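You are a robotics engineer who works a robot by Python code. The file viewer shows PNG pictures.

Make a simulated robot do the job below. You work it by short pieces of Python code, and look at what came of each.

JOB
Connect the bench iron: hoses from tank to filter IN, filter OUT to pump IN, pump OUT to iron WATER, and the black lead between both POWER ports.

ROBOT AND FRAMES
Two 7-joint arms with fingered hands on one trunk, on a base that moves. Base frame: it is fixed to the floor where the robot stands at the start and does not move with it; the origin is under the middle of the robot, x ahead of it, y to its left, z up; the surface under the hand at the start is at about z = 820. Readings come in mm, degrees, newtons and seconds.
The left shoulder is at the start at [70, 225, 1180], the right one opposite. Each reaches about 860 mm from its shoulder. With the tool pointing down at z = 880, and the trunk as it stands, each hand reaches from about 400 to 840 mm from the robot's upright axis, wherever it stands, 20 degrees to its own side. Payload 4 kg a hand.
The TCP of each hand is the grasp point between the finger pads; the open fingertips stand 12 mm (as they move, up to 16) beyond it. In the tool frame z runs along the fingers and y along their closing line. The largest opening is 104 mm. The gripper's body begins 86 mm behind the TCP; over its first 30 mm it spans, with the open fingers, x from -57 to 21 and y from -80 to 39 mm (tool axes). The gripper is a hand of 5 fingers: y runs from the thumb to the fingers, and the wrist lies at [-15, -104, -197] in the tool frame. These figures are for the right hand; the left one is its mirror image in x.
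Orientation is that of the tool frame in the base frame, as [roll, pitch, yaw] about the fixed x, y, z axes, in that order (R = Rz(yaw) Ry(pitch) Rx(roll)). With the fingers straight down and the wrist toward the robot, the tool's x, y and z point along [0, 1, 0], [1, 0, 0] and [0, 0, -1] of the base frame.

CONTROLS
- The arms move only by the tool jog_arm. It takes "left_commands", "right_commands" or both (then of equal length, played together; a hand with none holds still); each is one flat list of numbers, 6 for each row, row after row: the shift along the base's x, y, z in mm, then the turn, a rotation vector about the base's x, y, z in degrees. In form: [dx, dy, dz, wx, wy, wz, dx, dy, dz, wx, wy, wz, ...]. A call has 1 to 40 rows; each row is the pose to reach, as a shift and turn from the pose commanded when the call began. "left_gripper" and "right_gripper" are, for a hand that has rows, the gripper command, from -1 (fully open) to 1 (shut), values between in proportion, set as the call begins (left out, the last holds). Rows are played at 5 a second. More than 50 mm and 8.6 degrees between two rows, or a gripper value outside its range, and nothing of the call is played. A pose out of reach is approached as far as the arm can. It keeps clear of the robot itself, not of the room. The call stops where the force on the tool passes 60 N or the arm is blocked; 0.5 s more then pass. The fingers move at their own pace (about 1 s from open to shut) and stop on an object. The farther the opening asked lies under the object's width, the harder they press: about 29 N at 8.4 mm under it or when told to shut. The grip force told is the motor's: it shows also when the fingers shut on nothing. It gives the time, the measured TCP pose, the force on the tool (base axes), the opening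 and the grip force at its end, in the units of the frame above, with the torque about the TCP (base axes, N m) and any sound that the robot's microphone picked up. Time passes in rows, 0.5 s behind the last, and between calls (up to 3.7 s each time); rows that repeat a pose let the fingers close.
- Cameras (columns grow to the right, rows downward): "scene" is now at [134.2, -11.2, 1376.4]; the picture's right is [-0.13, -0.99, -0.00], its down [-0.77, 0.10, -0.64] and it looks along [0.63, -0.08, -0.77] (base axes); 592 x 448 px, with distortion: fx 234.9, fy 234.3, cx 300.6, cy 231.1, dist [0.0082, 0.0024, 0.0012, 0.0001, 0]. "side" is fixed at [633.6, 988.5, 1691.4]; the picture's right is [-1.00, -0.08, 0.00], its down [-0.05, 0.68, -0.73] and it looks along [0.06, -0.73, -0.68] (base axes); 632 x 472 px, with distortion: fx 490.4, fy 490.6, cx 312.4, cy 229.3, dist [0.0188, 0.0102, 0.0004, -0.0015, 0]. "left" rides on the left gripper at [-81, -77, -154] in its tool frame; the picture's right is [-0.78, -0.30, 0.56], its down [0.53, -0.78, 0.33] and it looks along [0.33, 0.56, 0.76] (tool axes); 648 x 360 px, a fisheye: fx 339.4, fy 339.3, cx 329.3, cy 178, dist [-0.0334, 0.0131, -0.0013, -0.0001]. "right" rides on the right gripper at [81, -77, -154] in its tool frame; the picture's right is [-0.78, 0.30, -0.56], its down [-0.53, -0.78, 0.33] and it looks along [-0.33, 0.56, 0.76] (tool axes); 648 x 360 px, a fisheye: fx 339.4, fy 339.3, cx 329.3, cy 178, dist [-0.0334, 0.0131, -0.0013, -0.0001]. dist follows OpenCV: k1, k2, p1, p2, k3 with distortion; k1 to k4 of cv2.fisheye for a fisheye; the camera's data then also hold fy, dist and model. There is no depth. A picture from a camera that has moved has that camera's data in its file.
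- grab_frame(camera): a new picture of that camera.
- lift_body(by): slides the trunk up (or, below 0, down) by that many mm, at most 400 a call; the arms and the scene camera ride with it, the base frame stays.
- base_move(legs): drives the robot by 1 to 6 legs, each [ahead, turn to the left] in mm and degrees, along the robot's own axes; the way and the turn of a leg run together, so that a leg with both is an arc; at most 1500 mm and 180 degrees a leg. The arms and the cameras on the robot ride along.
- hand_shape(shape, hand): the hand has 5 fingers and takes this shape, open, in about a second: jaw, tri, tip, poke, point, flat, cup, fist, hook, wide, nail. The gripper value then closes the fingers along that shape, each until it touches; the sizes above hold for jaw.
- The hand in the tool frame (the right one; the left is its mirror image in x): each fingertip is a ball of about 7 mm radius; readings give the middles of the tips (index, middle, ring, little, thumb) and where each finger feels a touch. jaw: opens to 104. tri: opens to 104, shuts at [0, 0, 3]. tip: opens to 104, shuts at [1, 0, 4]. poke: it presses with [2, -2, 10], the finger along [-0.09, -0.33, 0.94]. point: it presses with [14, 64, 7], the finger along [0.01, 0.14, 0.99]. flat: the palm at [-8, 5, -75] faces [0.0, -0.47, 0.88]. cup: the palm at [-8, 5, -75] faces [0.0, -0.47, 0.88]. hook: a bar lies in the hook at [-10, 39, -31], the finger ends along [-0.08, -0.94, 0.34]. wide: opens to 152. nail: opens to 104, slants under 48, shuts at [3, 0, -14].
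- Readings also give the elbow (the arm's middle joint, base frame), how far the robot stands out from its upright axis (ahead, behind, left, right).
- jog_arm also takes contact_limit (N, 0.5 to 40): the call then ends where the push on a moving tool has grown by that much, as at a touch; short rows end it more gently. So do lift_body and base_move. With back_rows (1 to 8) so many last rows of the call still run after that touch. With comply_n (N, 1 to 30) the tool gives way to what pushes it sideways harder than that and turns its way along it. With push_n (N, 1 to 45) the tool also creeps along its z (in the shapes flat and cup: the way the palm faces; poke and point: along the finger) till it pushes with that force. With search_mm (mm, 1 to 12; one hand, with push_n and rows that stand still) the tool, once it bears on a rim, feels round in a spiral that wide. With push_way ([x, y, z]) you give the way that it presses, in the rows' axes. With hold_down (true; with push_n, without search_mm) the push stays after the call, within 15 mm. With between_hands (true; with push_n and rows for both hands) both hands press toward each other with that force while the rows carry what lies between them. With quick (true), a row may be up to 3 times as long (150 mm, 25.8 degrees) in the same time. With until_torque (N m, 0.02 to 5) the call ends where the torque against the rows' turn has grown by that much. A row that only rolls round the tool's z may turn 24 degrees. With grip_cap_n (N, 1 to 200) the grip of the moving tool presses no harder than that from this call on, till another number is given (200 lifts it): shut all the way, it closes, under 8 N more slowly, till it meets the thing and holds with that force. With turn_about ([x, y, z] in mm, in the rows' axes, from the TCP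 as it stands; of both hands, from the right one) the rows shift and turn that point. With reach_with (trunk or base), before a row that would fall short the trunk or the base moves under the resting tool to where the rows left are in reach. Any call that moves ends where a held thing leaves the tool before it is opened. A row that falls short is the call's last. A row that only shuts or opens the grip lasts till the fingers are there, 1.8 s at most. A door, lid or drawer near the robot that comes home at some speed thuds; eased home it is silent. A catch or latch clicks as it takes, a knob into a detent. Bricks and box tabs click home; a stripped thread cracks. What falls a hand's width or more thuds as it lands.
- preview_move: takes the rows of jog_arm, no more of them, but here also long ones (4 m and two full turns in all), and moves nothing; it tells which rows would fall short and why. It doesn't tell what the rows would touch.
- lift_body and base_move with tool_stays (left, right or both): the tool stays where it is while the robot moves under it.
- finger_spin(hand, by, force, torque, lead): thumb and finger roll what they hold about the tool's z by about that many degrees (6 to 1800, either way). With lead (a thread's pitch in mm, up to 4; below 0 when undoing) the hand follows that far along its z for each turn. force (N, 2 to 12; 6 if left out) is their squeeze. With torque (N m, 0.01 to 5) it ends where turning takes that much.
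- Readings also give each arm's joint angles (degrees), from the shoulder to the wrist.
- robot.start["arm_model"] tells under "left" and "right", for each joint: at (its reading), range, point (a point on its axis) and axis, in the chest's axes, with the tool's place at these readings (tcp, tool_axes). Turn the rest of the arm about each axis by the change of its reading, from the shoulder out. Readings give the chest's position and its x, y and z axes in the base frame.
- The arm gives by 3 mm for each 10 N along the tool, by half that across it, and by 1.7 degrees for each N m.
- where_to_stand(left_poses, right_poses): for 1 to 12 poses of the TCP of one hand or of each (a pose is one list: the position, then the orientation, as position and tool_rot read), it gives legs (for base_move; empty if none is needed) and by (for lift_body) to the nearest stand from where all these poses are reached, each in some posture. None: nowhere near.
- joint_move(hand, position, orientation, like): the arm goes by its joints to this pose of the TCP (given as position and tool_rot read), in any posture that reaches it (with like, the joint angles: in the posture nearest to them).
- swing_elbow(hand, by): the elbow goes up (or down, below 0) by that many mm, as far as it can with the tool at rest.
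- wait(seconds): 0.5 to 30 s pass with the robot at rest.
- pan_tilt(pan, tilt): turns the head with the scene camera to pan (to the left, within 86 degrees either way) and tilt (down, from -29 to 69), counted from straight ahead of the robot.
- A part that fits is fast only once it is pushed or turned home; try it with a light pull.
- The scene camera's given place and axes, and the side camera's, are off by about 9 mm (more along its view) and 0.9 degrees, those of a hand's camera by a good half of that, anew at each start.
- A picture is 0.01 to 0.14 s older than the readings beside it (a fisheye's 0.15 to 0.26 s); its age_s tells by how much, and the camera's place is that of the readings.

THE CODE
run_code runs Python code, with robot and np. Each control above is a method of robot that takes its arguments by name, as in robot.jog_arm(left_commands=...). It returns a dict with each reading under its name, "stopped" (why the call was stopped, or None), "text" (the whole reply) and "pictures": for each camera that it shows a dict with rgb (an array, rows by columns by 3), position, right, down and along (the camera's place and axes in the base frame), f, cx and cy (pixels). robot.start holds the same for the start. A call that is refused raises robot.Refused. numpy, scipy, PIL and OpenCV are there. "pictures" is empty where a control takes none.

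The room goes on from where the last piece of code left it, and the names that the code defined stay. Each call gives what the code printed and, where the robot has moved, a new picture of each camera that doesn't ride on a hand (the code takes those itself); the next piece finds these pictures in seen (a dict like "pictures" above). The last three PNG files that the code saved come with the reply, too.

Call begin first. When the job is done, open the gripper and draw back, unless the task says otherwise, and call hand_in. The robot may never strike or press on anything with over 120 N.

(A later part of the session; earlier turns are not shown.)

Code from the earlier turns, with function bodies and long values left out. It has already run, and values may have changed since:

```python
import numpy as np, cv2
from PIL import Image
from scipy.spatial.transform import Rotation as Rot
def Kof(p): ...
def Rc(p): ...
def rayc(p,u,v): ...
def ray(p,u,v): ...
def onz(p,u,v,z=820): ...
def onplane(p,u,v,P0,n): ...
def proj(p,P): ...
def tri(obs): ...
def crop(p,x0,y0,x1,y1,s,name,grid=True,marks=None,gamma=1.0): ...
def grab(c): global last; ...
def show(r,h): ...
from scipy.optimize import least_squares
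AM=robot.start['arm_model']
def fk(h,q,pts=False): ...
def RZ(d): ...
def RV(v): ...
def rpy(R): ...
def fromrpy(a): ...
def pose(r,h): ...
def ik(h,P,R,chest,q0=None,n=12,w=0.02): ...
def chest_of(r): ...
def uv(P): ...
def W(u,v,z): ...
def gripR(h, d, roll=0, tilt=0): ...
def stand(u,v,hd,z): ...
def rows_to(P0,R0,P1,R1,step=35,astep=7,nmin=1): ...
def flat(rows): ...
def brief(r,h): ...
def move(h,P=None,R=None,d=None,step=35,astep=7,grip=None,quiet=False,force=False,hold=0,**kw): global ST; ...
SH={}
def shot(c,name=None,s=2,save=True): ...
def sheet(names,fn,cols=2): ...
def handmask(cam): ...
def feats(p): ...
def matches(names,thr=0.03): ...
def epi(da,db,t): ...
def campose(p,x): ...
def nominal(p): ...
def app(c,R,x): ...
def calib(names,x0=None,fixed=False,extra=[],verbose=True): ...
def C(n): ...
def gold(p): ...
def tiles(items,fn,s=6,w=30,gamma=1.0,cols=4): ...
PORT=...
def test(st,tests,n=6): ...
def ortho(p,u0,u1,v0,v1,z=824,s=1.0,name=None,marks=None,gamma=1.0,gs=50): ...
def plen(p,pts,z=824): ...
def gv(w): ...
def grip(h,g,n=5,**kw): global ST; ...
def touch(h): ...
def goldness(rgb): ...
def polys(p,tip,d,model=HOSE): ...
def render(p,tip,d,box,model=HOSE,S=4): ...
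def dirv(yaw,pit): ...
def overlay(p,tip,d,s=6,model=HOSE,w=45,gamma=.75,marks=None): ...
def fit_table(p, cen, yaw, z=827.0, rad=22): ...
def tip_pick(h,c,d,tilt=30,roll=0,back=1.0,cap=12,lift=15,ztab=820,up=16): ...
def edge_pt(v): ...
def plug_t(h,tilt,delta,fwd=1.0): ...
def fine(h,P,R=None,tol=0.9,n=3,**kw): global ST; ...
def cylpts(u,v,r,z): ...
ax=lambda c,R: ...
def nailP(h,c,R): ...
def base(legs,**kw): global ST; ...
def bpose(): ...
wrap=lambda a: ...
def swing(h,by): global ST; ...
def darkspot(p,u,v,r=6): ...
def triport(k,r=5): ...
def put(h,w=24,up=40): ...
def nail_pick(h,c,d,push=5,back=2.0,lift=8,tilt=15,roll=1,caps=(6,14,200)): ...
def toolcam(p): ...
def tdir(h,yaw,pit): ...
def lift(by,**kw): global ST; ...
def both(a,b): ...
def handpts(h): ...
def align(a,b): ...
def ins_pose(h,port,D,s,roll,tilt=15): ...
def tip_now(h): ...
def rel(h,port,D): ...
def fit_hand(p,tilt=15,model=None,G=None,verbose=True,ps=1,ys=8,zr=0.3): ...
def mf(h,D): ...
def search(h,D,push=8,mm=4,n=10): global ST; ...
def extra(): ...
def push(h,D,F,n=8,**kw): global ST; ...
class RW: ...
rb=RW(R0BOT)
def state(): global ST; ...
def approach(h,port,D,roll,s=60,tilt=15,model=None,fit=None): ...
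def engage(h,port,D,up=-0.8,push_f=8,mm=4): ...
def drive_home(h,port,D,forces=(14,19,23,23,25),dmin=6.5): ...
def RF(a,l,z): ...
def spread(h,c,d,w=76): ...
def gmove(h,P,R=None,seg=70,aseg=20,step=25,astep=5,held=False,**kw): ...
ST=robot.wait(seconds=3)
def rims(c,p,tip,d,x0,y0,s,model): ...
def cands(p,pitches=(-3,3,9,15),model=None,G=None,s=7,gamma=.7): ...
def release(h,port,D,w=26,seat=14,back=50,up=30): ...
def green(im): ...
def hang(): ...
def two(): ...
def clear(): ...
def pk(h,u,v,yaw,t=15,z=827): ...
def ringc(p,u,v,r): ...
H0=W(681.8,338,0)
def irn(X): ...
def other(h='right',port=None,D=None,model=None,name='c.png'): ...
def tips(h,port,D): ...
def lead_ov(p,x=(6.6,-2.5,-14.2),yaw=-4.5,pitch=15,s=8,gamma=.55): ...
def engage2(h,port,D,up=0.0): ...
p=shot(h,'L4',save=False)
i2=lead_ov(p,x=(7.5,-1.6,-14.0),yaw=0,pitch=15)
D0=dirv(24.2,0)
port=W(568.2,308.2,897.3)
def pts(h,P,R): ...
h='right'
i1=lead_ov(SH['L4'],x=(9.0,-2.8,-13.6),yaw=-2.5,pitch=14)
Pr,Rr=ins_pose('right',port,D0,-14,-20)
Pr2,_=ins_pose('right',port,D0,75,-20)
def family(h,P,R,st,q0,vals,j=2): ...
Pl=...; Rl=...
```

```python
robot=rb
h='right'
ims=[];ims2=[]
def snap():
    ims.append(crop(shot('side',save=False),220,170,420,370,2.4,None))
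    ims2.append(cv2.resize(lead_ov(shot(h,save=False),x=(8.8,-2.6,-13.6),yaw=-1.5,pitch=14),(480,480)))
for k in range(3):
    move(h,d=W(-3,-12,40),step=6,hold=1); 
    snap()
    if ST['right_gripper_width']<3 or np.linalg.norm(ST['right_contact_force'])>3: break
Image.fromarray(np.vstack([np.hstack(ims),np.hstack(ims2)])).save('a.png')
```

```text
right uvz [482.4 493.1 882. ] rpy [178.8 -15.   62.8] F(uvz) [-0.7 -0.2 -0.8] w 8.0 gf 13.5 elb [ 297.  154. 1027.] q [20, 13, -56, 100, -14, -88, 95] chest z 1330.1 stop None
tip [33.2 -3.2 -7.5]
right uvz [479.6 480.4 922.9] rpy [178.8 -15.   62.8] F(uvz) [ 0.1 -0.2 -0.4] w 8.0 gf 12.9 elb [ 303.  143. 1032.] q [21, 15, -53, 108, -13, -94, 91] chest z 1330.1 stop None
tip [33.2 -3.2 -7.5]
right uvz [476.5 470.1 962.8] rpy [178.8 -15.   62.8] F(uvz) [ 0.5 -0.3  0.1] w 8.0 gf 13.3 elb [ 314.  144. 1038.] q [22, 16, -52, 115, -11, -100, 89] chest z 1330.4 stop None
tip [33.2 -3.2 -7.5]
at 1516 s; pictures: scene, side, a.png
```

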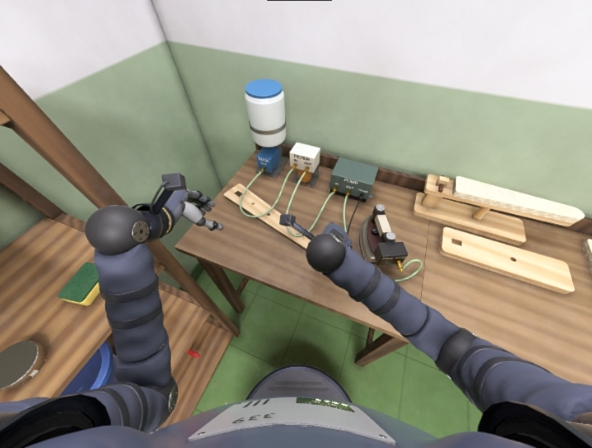

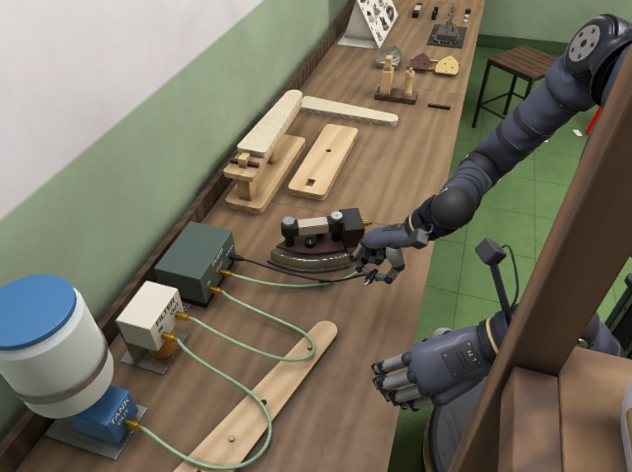

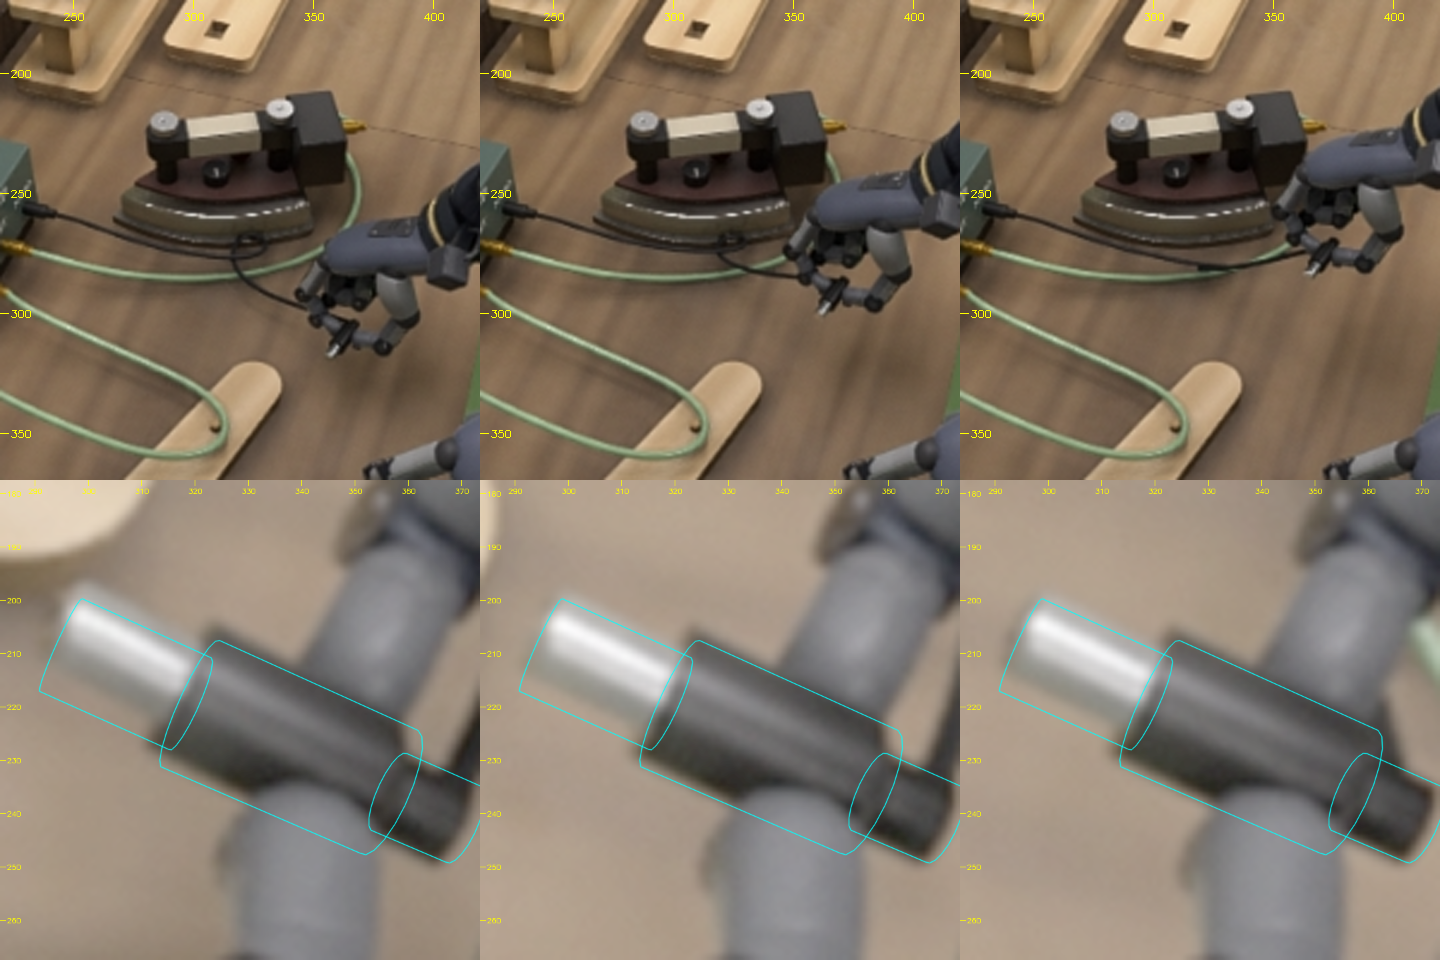

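```python
robot=rb
shot('left','a',s=2); shot('right','b',s=2)
crop(shot('side',save=False),260,220,400,320,8,'c.png')
```

```text
at 1518 s; pictures: scene, side, a.png, b.png, c.png
```

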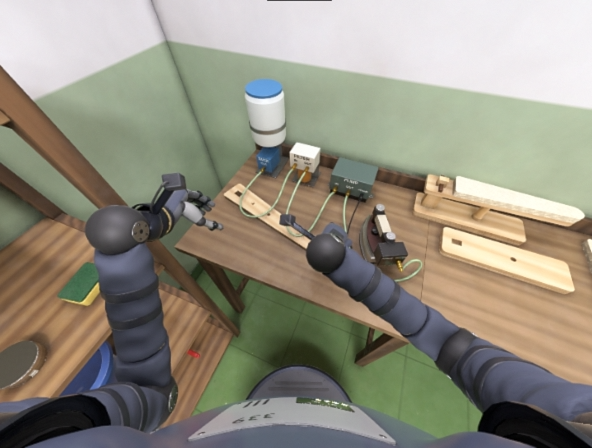

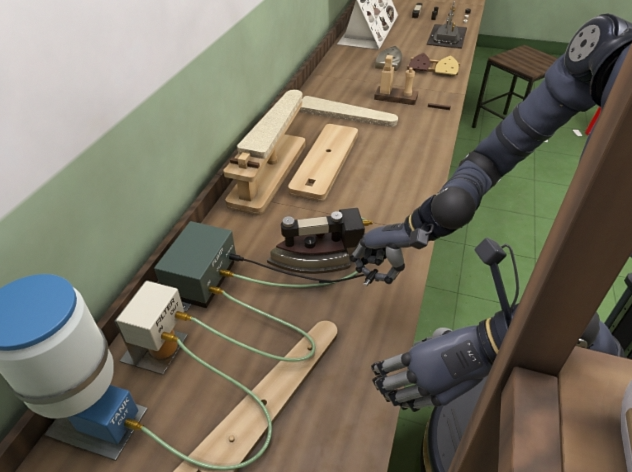

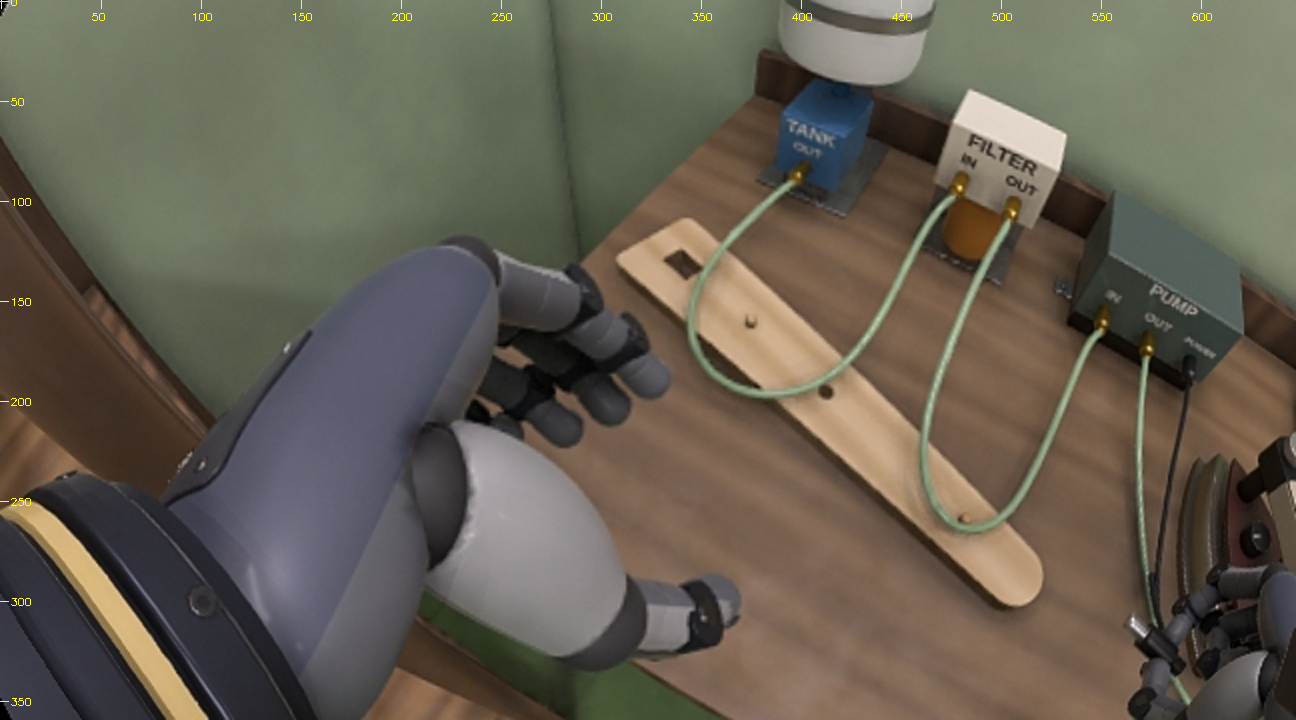

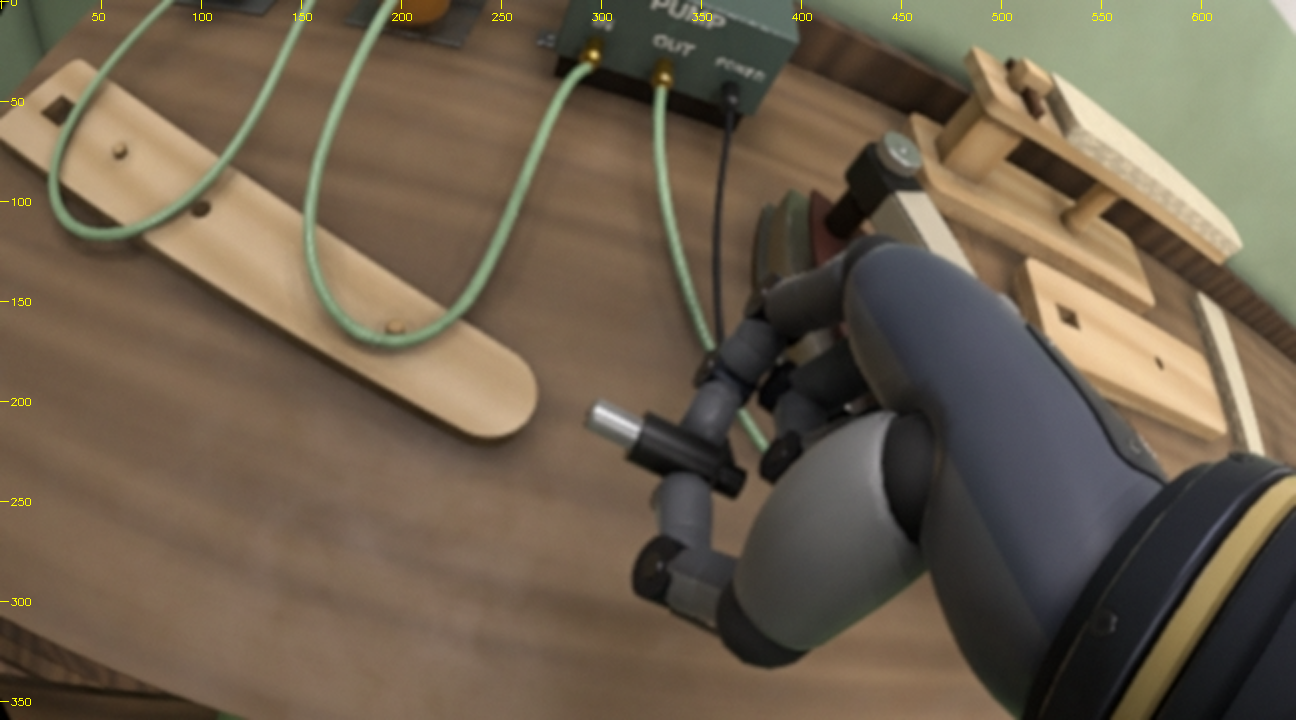

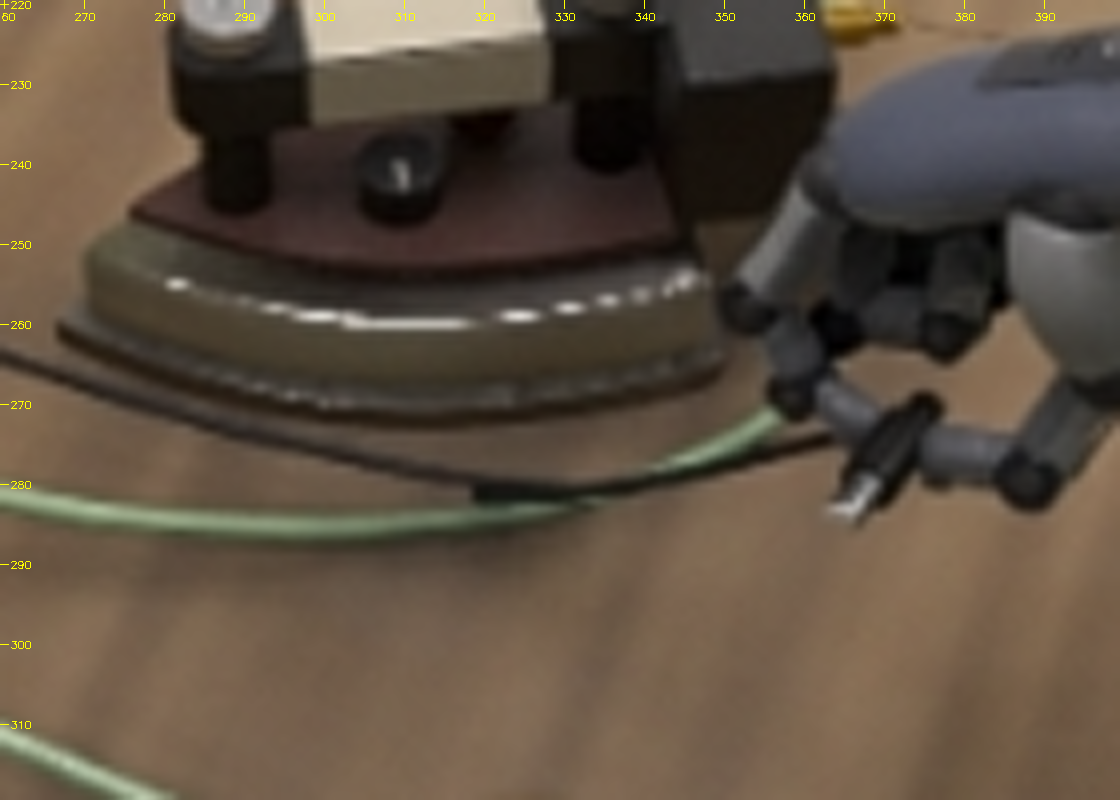

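```python
robot=rb
h='right'
ims=[];ims2=[]
for (u,v,z,yaw,roll) in [(490,445,965,60,-3),(495,420,965,42,-6),(490,390,960,24,-10)]:
    gmove(h,W(u,v,z),gripR(h,dirv(yaw,0),roll,15),step=6,astep=3,held=True)
    snap()
    if np.linalg.norm(ST['right_contact_force'])>3: break
Image.fromarray(np.vstack([np.hstack(ims),np.hstack(ims2)])).save('a.png')
shot('right','b',s=2)
```

```text
right uvz [489.1 445.  965.7] rpy [177.2 -14.9  46.2] F(uvz) [-0.2  0.8  0.2] w 8.0 gf 13.6 elb [ 304.  160. 1032.] q [22, 12, -51, 112, -18, -110, 98] chest z 1329.8 stop None
tip [33.2 -3.2 -7.5]
right uvz [496.1 421.1 962.5] rpy [173.8 -14.9  28.8] F(uvz) [ 0.4 -1.1  0. ] w 8.0 gf 13.1 elb [ 256.  202. 1019.] q [16, 2, -42, 107, -38, -115, 98] chest z 1330.4 stop None
tip [33.2 -3.2 -7.5]
PREVIEW: right hand would fall short: row 7 (row 7: the arm would meet the robot's body; short by 7.0 mm and 4.0 degrees; the last pose is in reach with the trunk moved by 50.0 mm; with reach_with the robot looks for a place from which the rows are in reach)
Traceback (most recent call last):
  File "code202", line 5, in <module>
    gmove(h,W(u,v,z),gripR(h,dirv(yaw,0),roll,15),step=6,astep=3,held=True)
    ~~~~~^^^^^^^^^^^^^^^^^^^^^^^^^^^^^^^^^^^^^^^^^^^^^^^^^^^^^^^^^^^^^^^^^^
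  File "code89", line 12, in gmove
    move(h,P0+(P-P0)*t,RV(rv*t)@R0,step=step,astep=astep,quiet=i<n-1,**kw)
    ~~~~^^^^^^^^^^^^^^^^^^^^^^^^^^^^^^^^^^^^^^^^^^^^^^^^^^^^^^^^^^^^^^^^^^
  File "code8", line 15, in move
    print('PREVIEW:',pv['text'].split('\n')[0]); raise RuntimeError('preview short')
                                                 ^^^^^^^^^^^^^^^^^^^^^^^^^^^^^^^^^^^
RuntimeError: preview short
at 1523 s; pictures: scene, side
```

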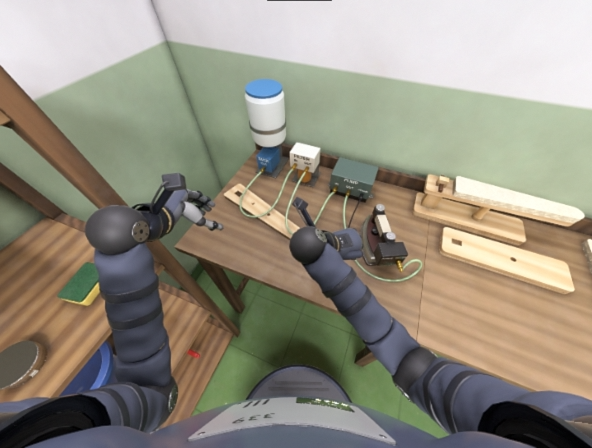

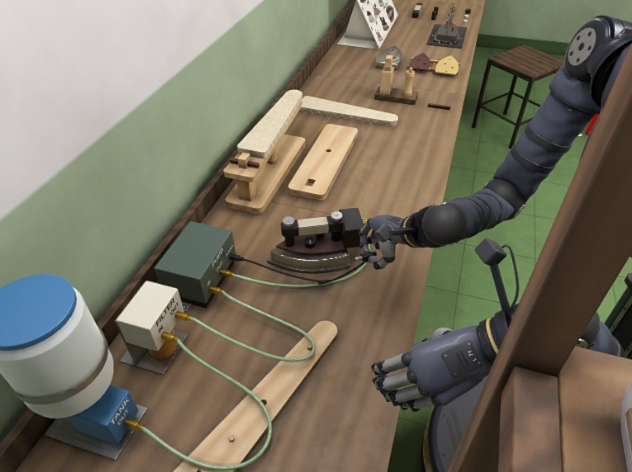

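```python
robot=rb
h='right'
state(); brief(ST,h)
snap()
Image.fromarray(np.vstack([np.hstack(ims),np.hstack(ims2)])).save('a.png')
shot('right','b',s=2)
```

```text
right uvz [496.3 421.3 962.7] rpy [173.8 -15.   28.8] F(uvz) [-0.5 -0.3 -0.7] w 8.0 gf 13.1 elb [ 256.  202. 1019.] q [16, 2, -42, 107, -37, -115, 98] chest z 1330.4 stop None
tip [33.2 -3.2 -7.5]
at 1525 s; pictures: scene, side, a.png, b.png
```

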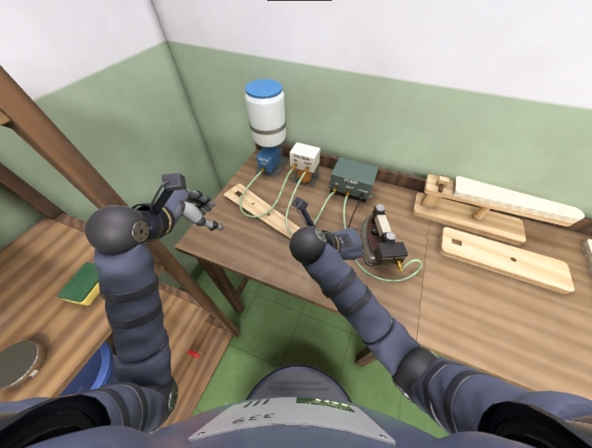

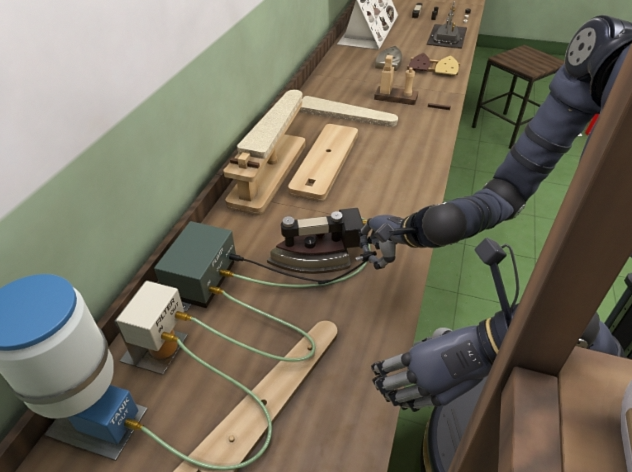

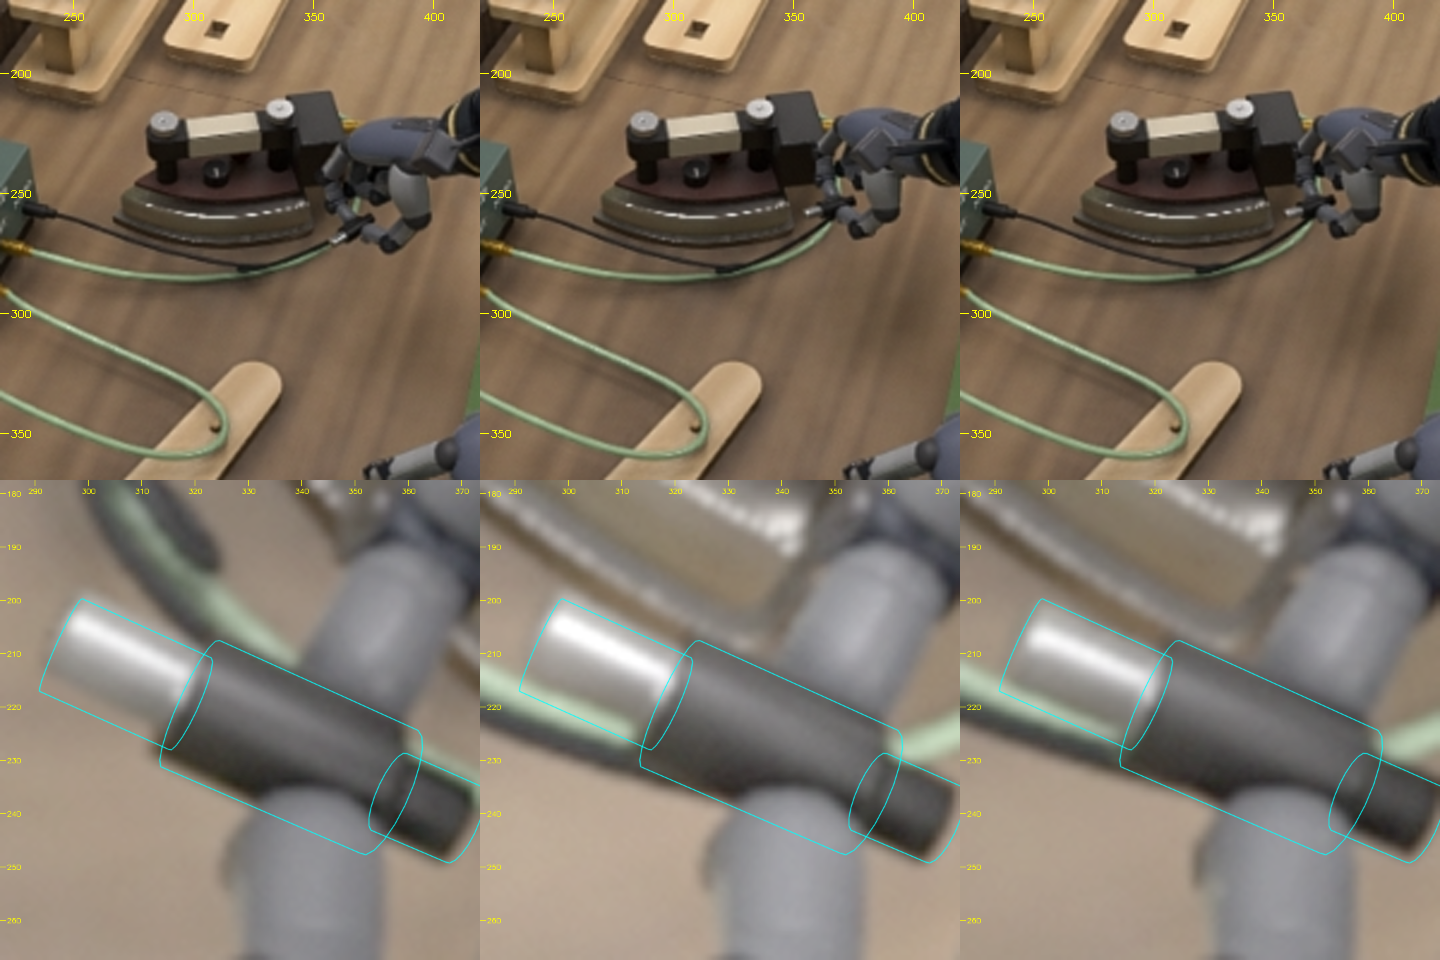

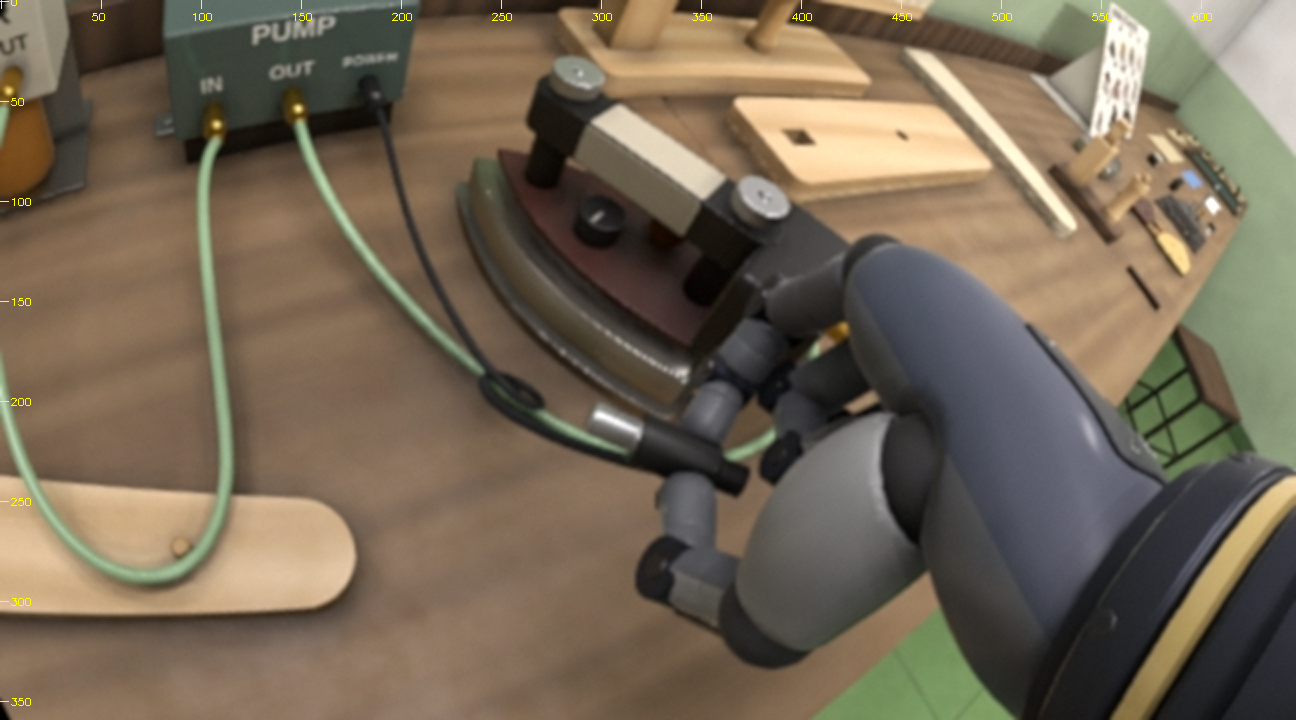

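```python
robot=rb
h='right'
ims=[];ims2=[]
gmove(h,W(480,385,940),gripR(h,dirv(42,0),-6,15),step=6,astep=3,held=True)
gmove(h,W(465,350,930),gripR(h,dirv(42,0),-6,15),step=6,astep=3,held=True)
snap()
base([[60,-9]],tool_stays='right'); brief(ST,'right'); brief(ST,'left')
snap()
Image.fromarray(np.vstack([np.hstack(ims),np.hstack(ims2)])).save('a.png')
shot('right','b',s=2)
```

```text
right uvz [478.3 382.5 940.9] rpy [173.8 -15.   28.9] F(uvz) [-0.4  0.1  0.1] w 8.0 gf 13.1 elb [ 232.  164. 1010.] q [9, 7, -41, 112, -38, -113, 100] chest z 1330.4 stop None
right uvz [465.7 352.3 930.8] rpy [173.9 -14.9  29.3] F(uvz) [ 0.6 -0.7  0.4] w 8.0 gf 12.9 elb [ 215.  131. 1006.] q [4, 11, -40, 117, -37, -111, 100] chest z 1330.4 stop None
tip [33.2 -3.2 -7.5]
base uv [ 67.7 363.1] heading 13.7 stop None
right uvz [464.3 354.  928.2] rpy [173.9 -14.8  29.5] F(uvz) [ 0.2 -0.7 -0.3] w 8.0 gf 13.7 elb [ 219.  131. 1004.] q [2, 9, -51, 119, -41, -112, 100] chest z 1330.3 stop None
left uvz [ 492.4  672.  1089.5] rpy [179.8  35.  118. ] F(uvz) [ 0.  -0.8 -0.9] w 56.4 gf 0.0 elb [ 130.  650. 1005.] q [7, 6, 6, 136, 14, -94, 45] chest z 1330.3 stop None
tip [33.2 -3.2 -7.5]
at 1534 s; pictures: scene, side, a.png, b.png
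```

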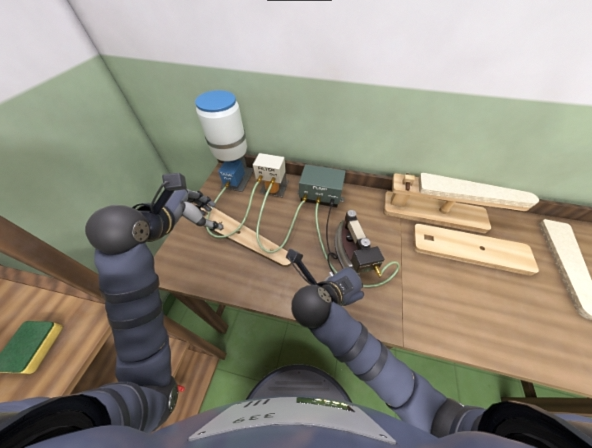

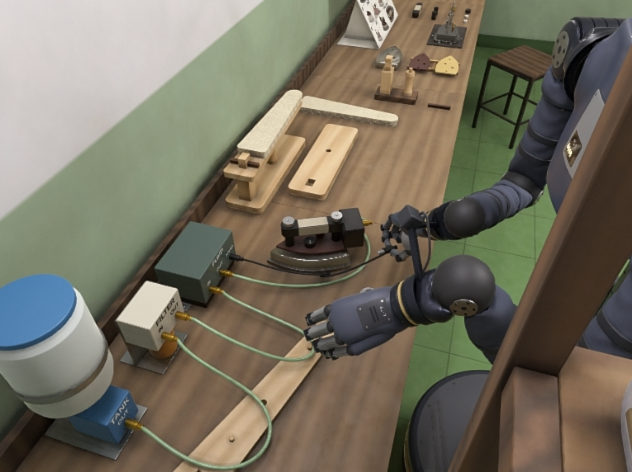

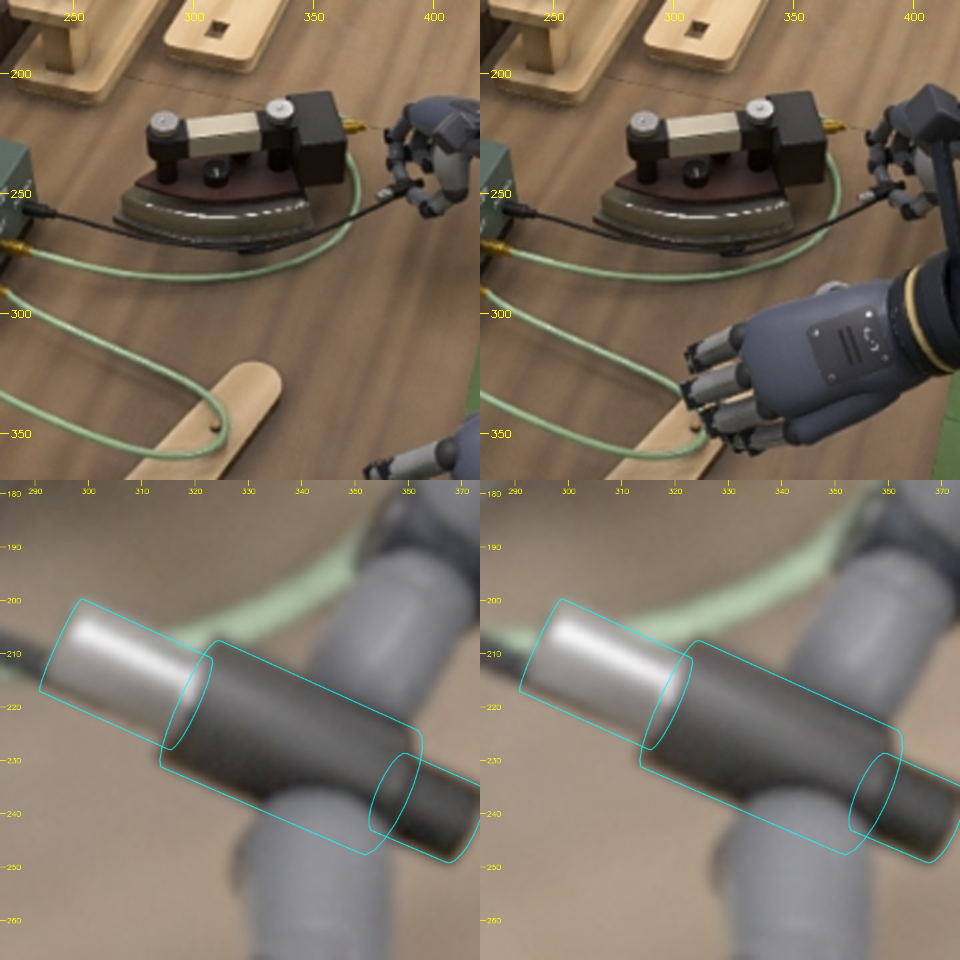

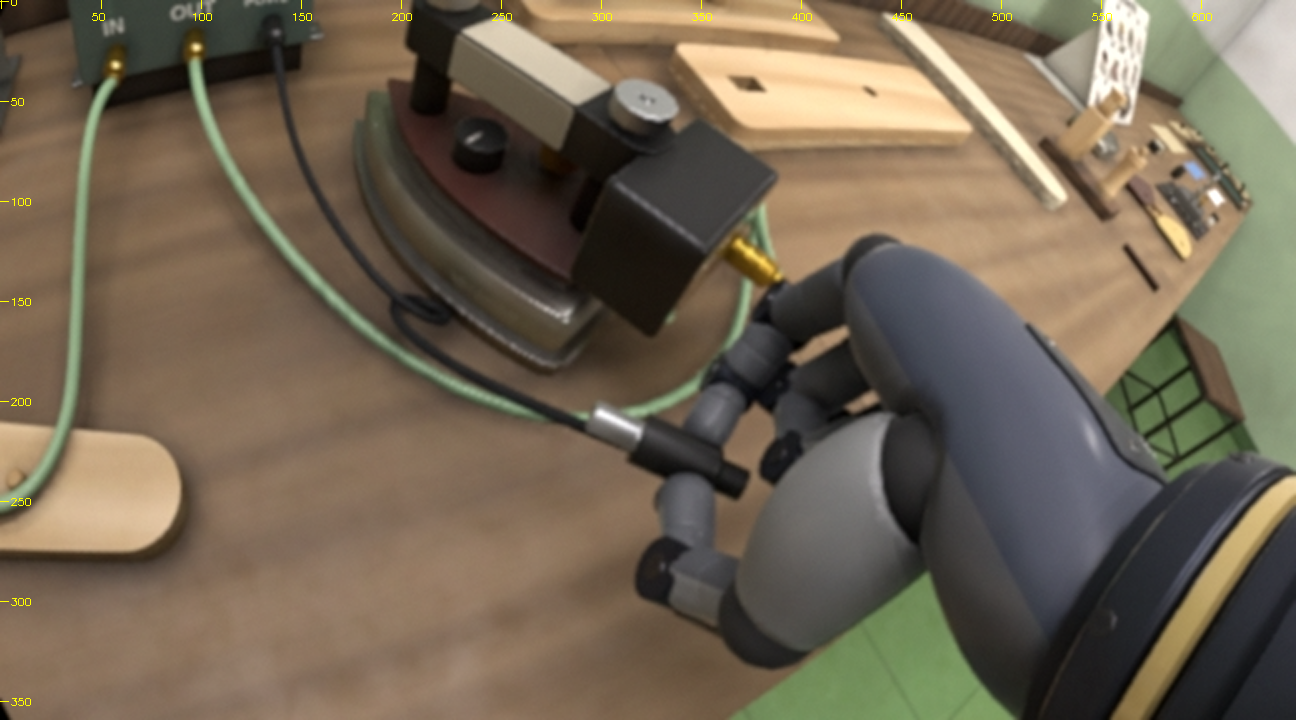

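```python
robot=rb
h='right'
ims=[];ims2=[]
def snap2():
    p=shot(h,save=False)
    ims.append(crop(p,120,60,400,300,480/280,None,grid=False,gamma=.8))
    ims2.append(cv2.resize(lead_ov(p,x=(8.8,-2.6,-13.6),yaw=-1.5,pitch=14),(480,480)))
for k in range(3):
    move(h,d=W(-8,10,4),step=3,hold=3,contact_limit=2)
    snap2()
    if ST['stopped'] or np.linalg.norm(ST['right_contact_force'])>2: break
Image.fromarray(np.vstack([np.hstack(ims),np.hstack(ims2)])).save('a.png')
```

```text
right uvz [454.4 364.6 933.2] rpy [173.9 -14.8  29.5] F(uvz) [-0.6  0.7 -0.3] w 8.0 gf 13.3 elb [ 215.  142. 1001.] q [2, 7, -52, 118, -43, -113, 100] chest z 1330.9 stop None
tip [33.2 -3.2 -7.5]
right uvz [448.4 373.4 938.2] rpy [174.  -14.8  29.5] F(uvz) [ 0.3 -0.4 -0.5] w 8.3 gf 13.9 elb [ 201.  154. 1000.] q [0, 4, -52, 118, -47, -112, 98] chest z 1331.2 stop None
tip [33.2 -3.2 -7.5]
right uvz [440.4 383.8 941.2] rpy [174.  -14.8  29.5] F(uvz) [-0.7  0.3 -0.5] w 8.3 gf 13.2 elb [ 185.  170. 1000.] q [-2, 1, -52, 118, -51, -111, 96] chest z 1331.1 stop None
tip [33.2 -3.2 -7.5]
at 1541 s; pictures: scene, side, a.png
```

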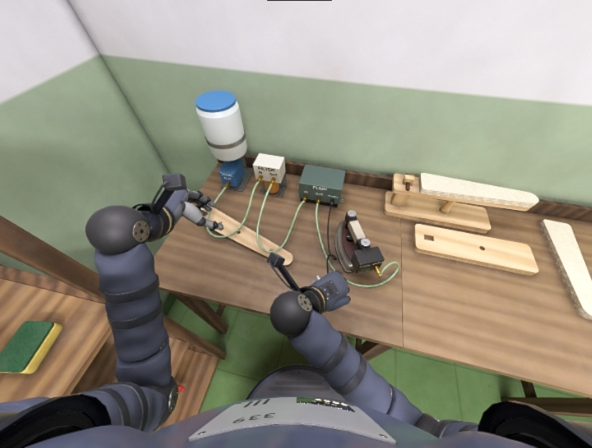

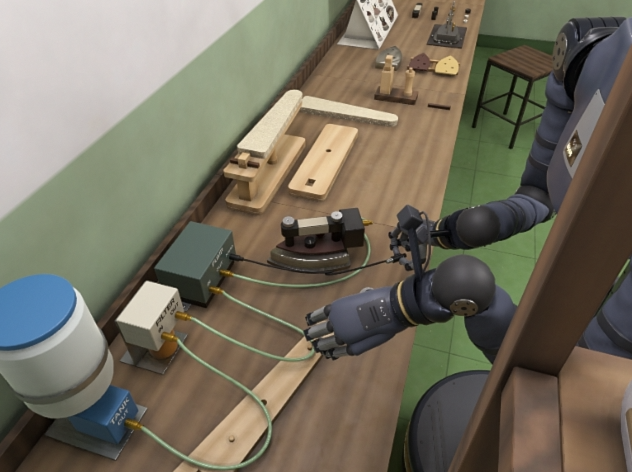

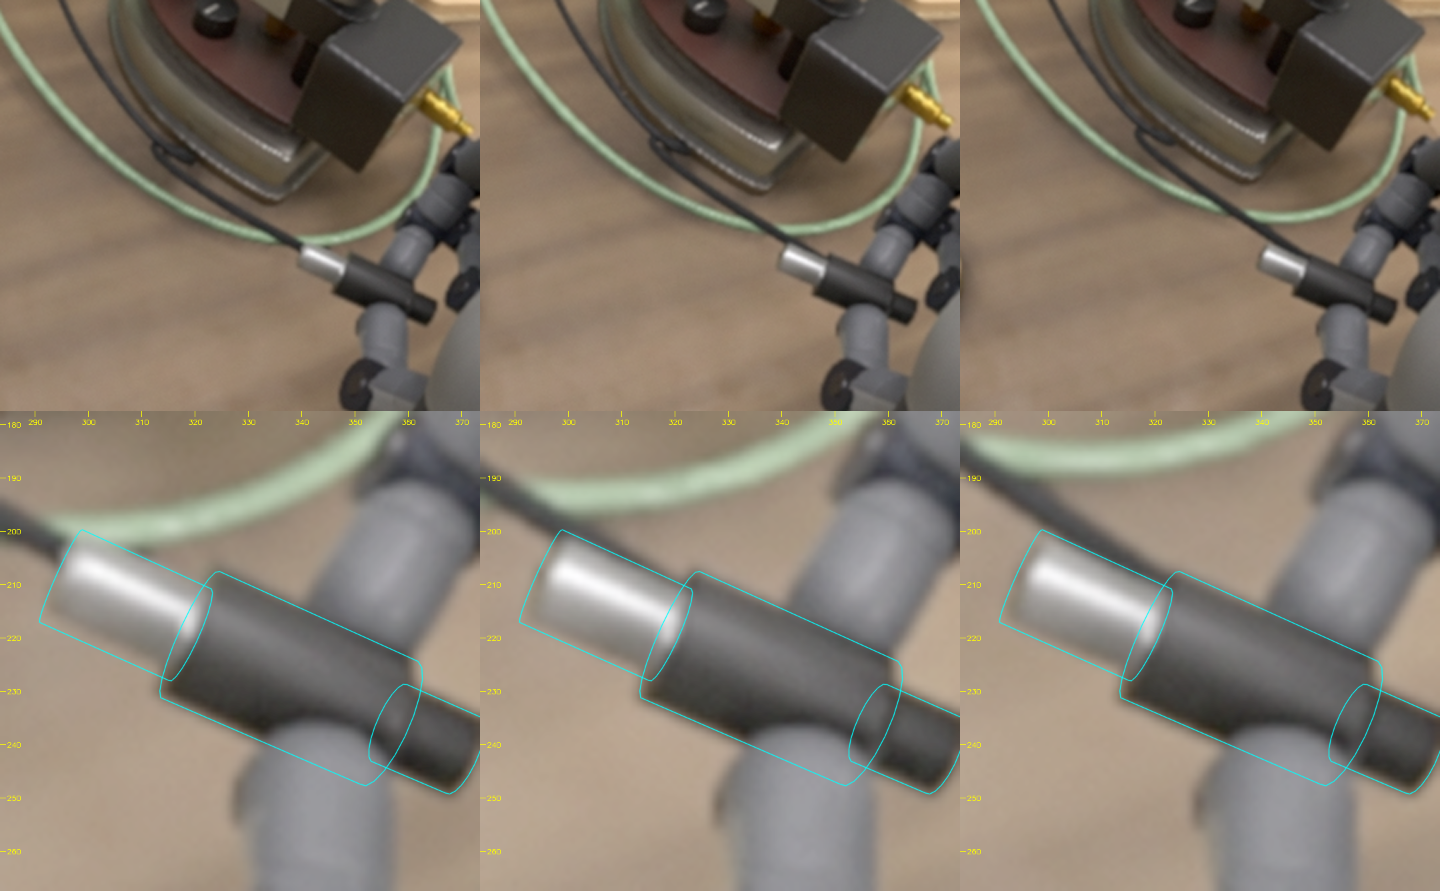

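```python
robot=rb
h='right'
ims=[];ims2=[]
for k in range(3):
    base([[-10,0]],contact_limit=2)
    ST=robot.wait(seconds=1.5); brief(ST,h); F=np.linalg.norm(ST['right_contact_force'])
    snap2()
    if ST['stopped'] or F>1.3: break
Image.fromarray(np.vstack([np.hstack(ims),np.hstack(ims2)])).save('a.png')
crop(shot('side',save=False),220,220,420,320,6,'c.png')
```

```text
base uv [ 55.1 358.7] heading 13.6 stop None
right uvz [431.1 382.2 942.9] rpy [173.9 -14.8  29.5] F(uvz) [ 0.5  0.3 -0.6] w 8.3 gf 13.2 elb [175. 167. 998.] q [-2, 1, -52, 118, -51, -111, 96] chest z 1331.4 stop None
tip [33.2 -3.2 -7.5]
base uv [ 45.8 357.2] heading 13.2 stop None
right uvz [420.7 378.6 941.9] rpy [173.9 -14.8  29.5] F(uvz) [0.5 1.4 0.2] w 8.6 gf 12.8 elb [ 164.  166. 1001.] q [-2, 1, -52, 118, -51, -111, 96] chest z 1331.6 stop None
tip [33.2 -3.2 -7.5]
at 1547 s; pictures: scene, side, a.png, c.png
```

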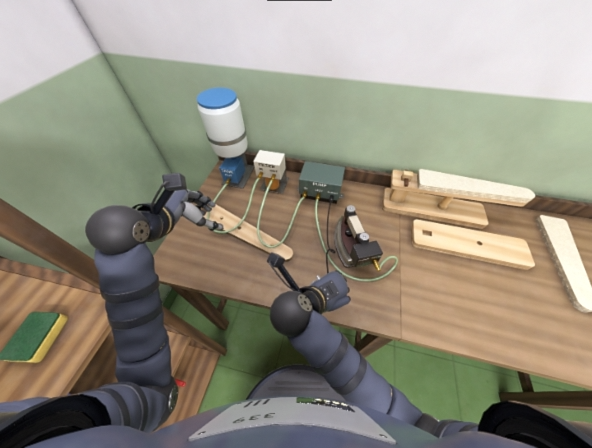

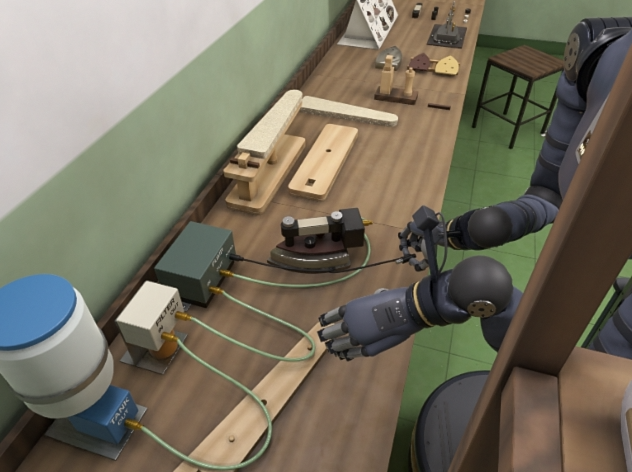

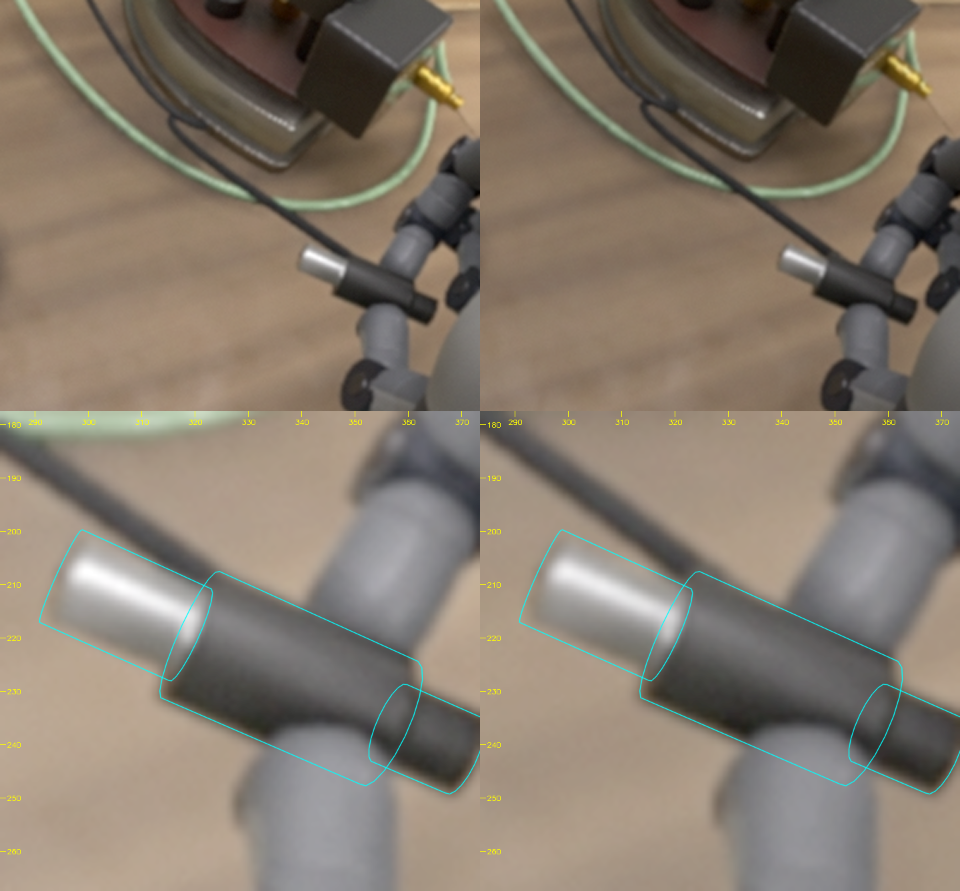

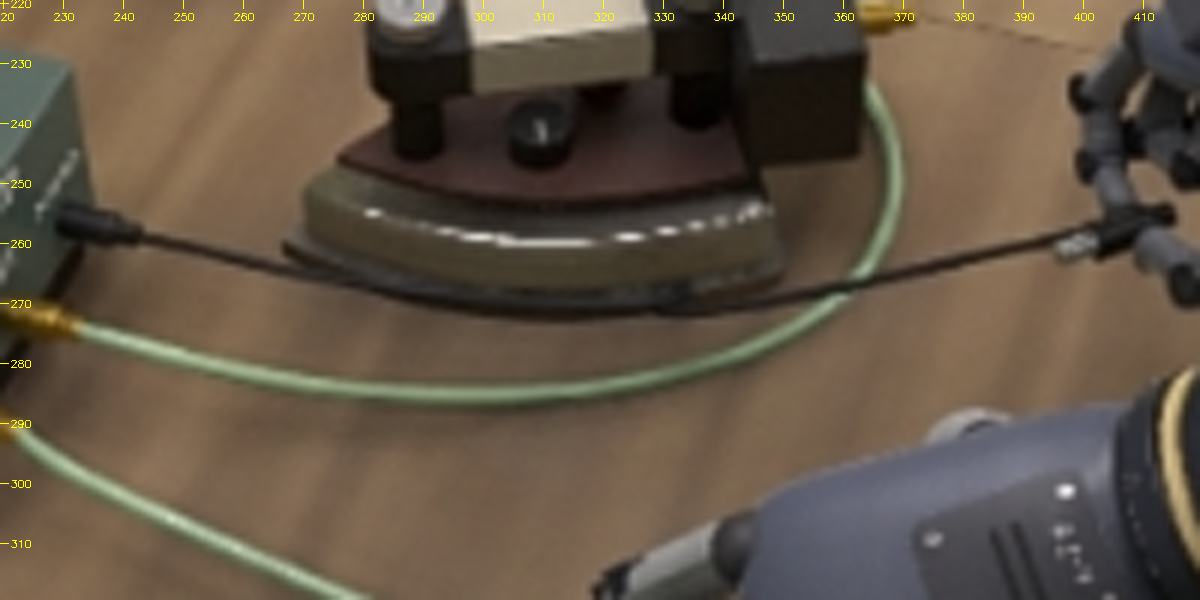

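```python
robot=rb
h='right'
ims=[];ims2=[]
for k in range(3):
    base([[-10,0]],contact_limit=2)
    ST=robot.wait(seconds=3); brief(ST,h); F=uv(ST['right_contact_force'])[0]
    snap2()
    if ST['stopped'] or F>1.2: break
Image.fromarray(np.vstack([np.hstack(ims),np.hstack(ims2)])).save('a.png')
crop(shot('side',save=False),220,220,440,320,6,'c.png')
```

```text
base uv [ 39.4 351.8] heading 13.0 stop None
right uvz [411.3 376.9 941.7] rpy [173.9 -14.8  29.5] F(uvz) [-0.  -0.6 -0.1] w 8.6 gf 12.7 elb [ 156.  161. 1004.] q [-2, 1, -52, 118, -51, -111, 96] chest z 1331.1 stop None
tip [33.2 -3.2 -7.5]
base uv [ 31.4 352. ] heading 13.3 stop None
right uvz [401.  374.6 941.8] rpy [173.9 -14.8  29.5] F(uvz) [-0.4 -0.3  0.4] w 8.6 gf 13.1 elb [ 145.  162. 1003.] q [-2, 1, -52, 118, -51, -111, 96] chest z 1331.3 stop None
tip [33.2 -3.2 -7.5]
base uv [ 17.9 352.4] heading 13.2 stop None
right uvz [392.3 372.7 941.6] rpy [173.9 -14.8  29.5] F(uvz) [0.6 0.2 0.5] w 8.6 gf 13.4 elb [135. 158. 998.] q [-2, 1, -52, 118, -51, -111, 96] chest z 1330.7 stop None
tip [33.2 -3.2 -7.5]
at 1562 s; pictures: scene, side, a.png, c.png
```

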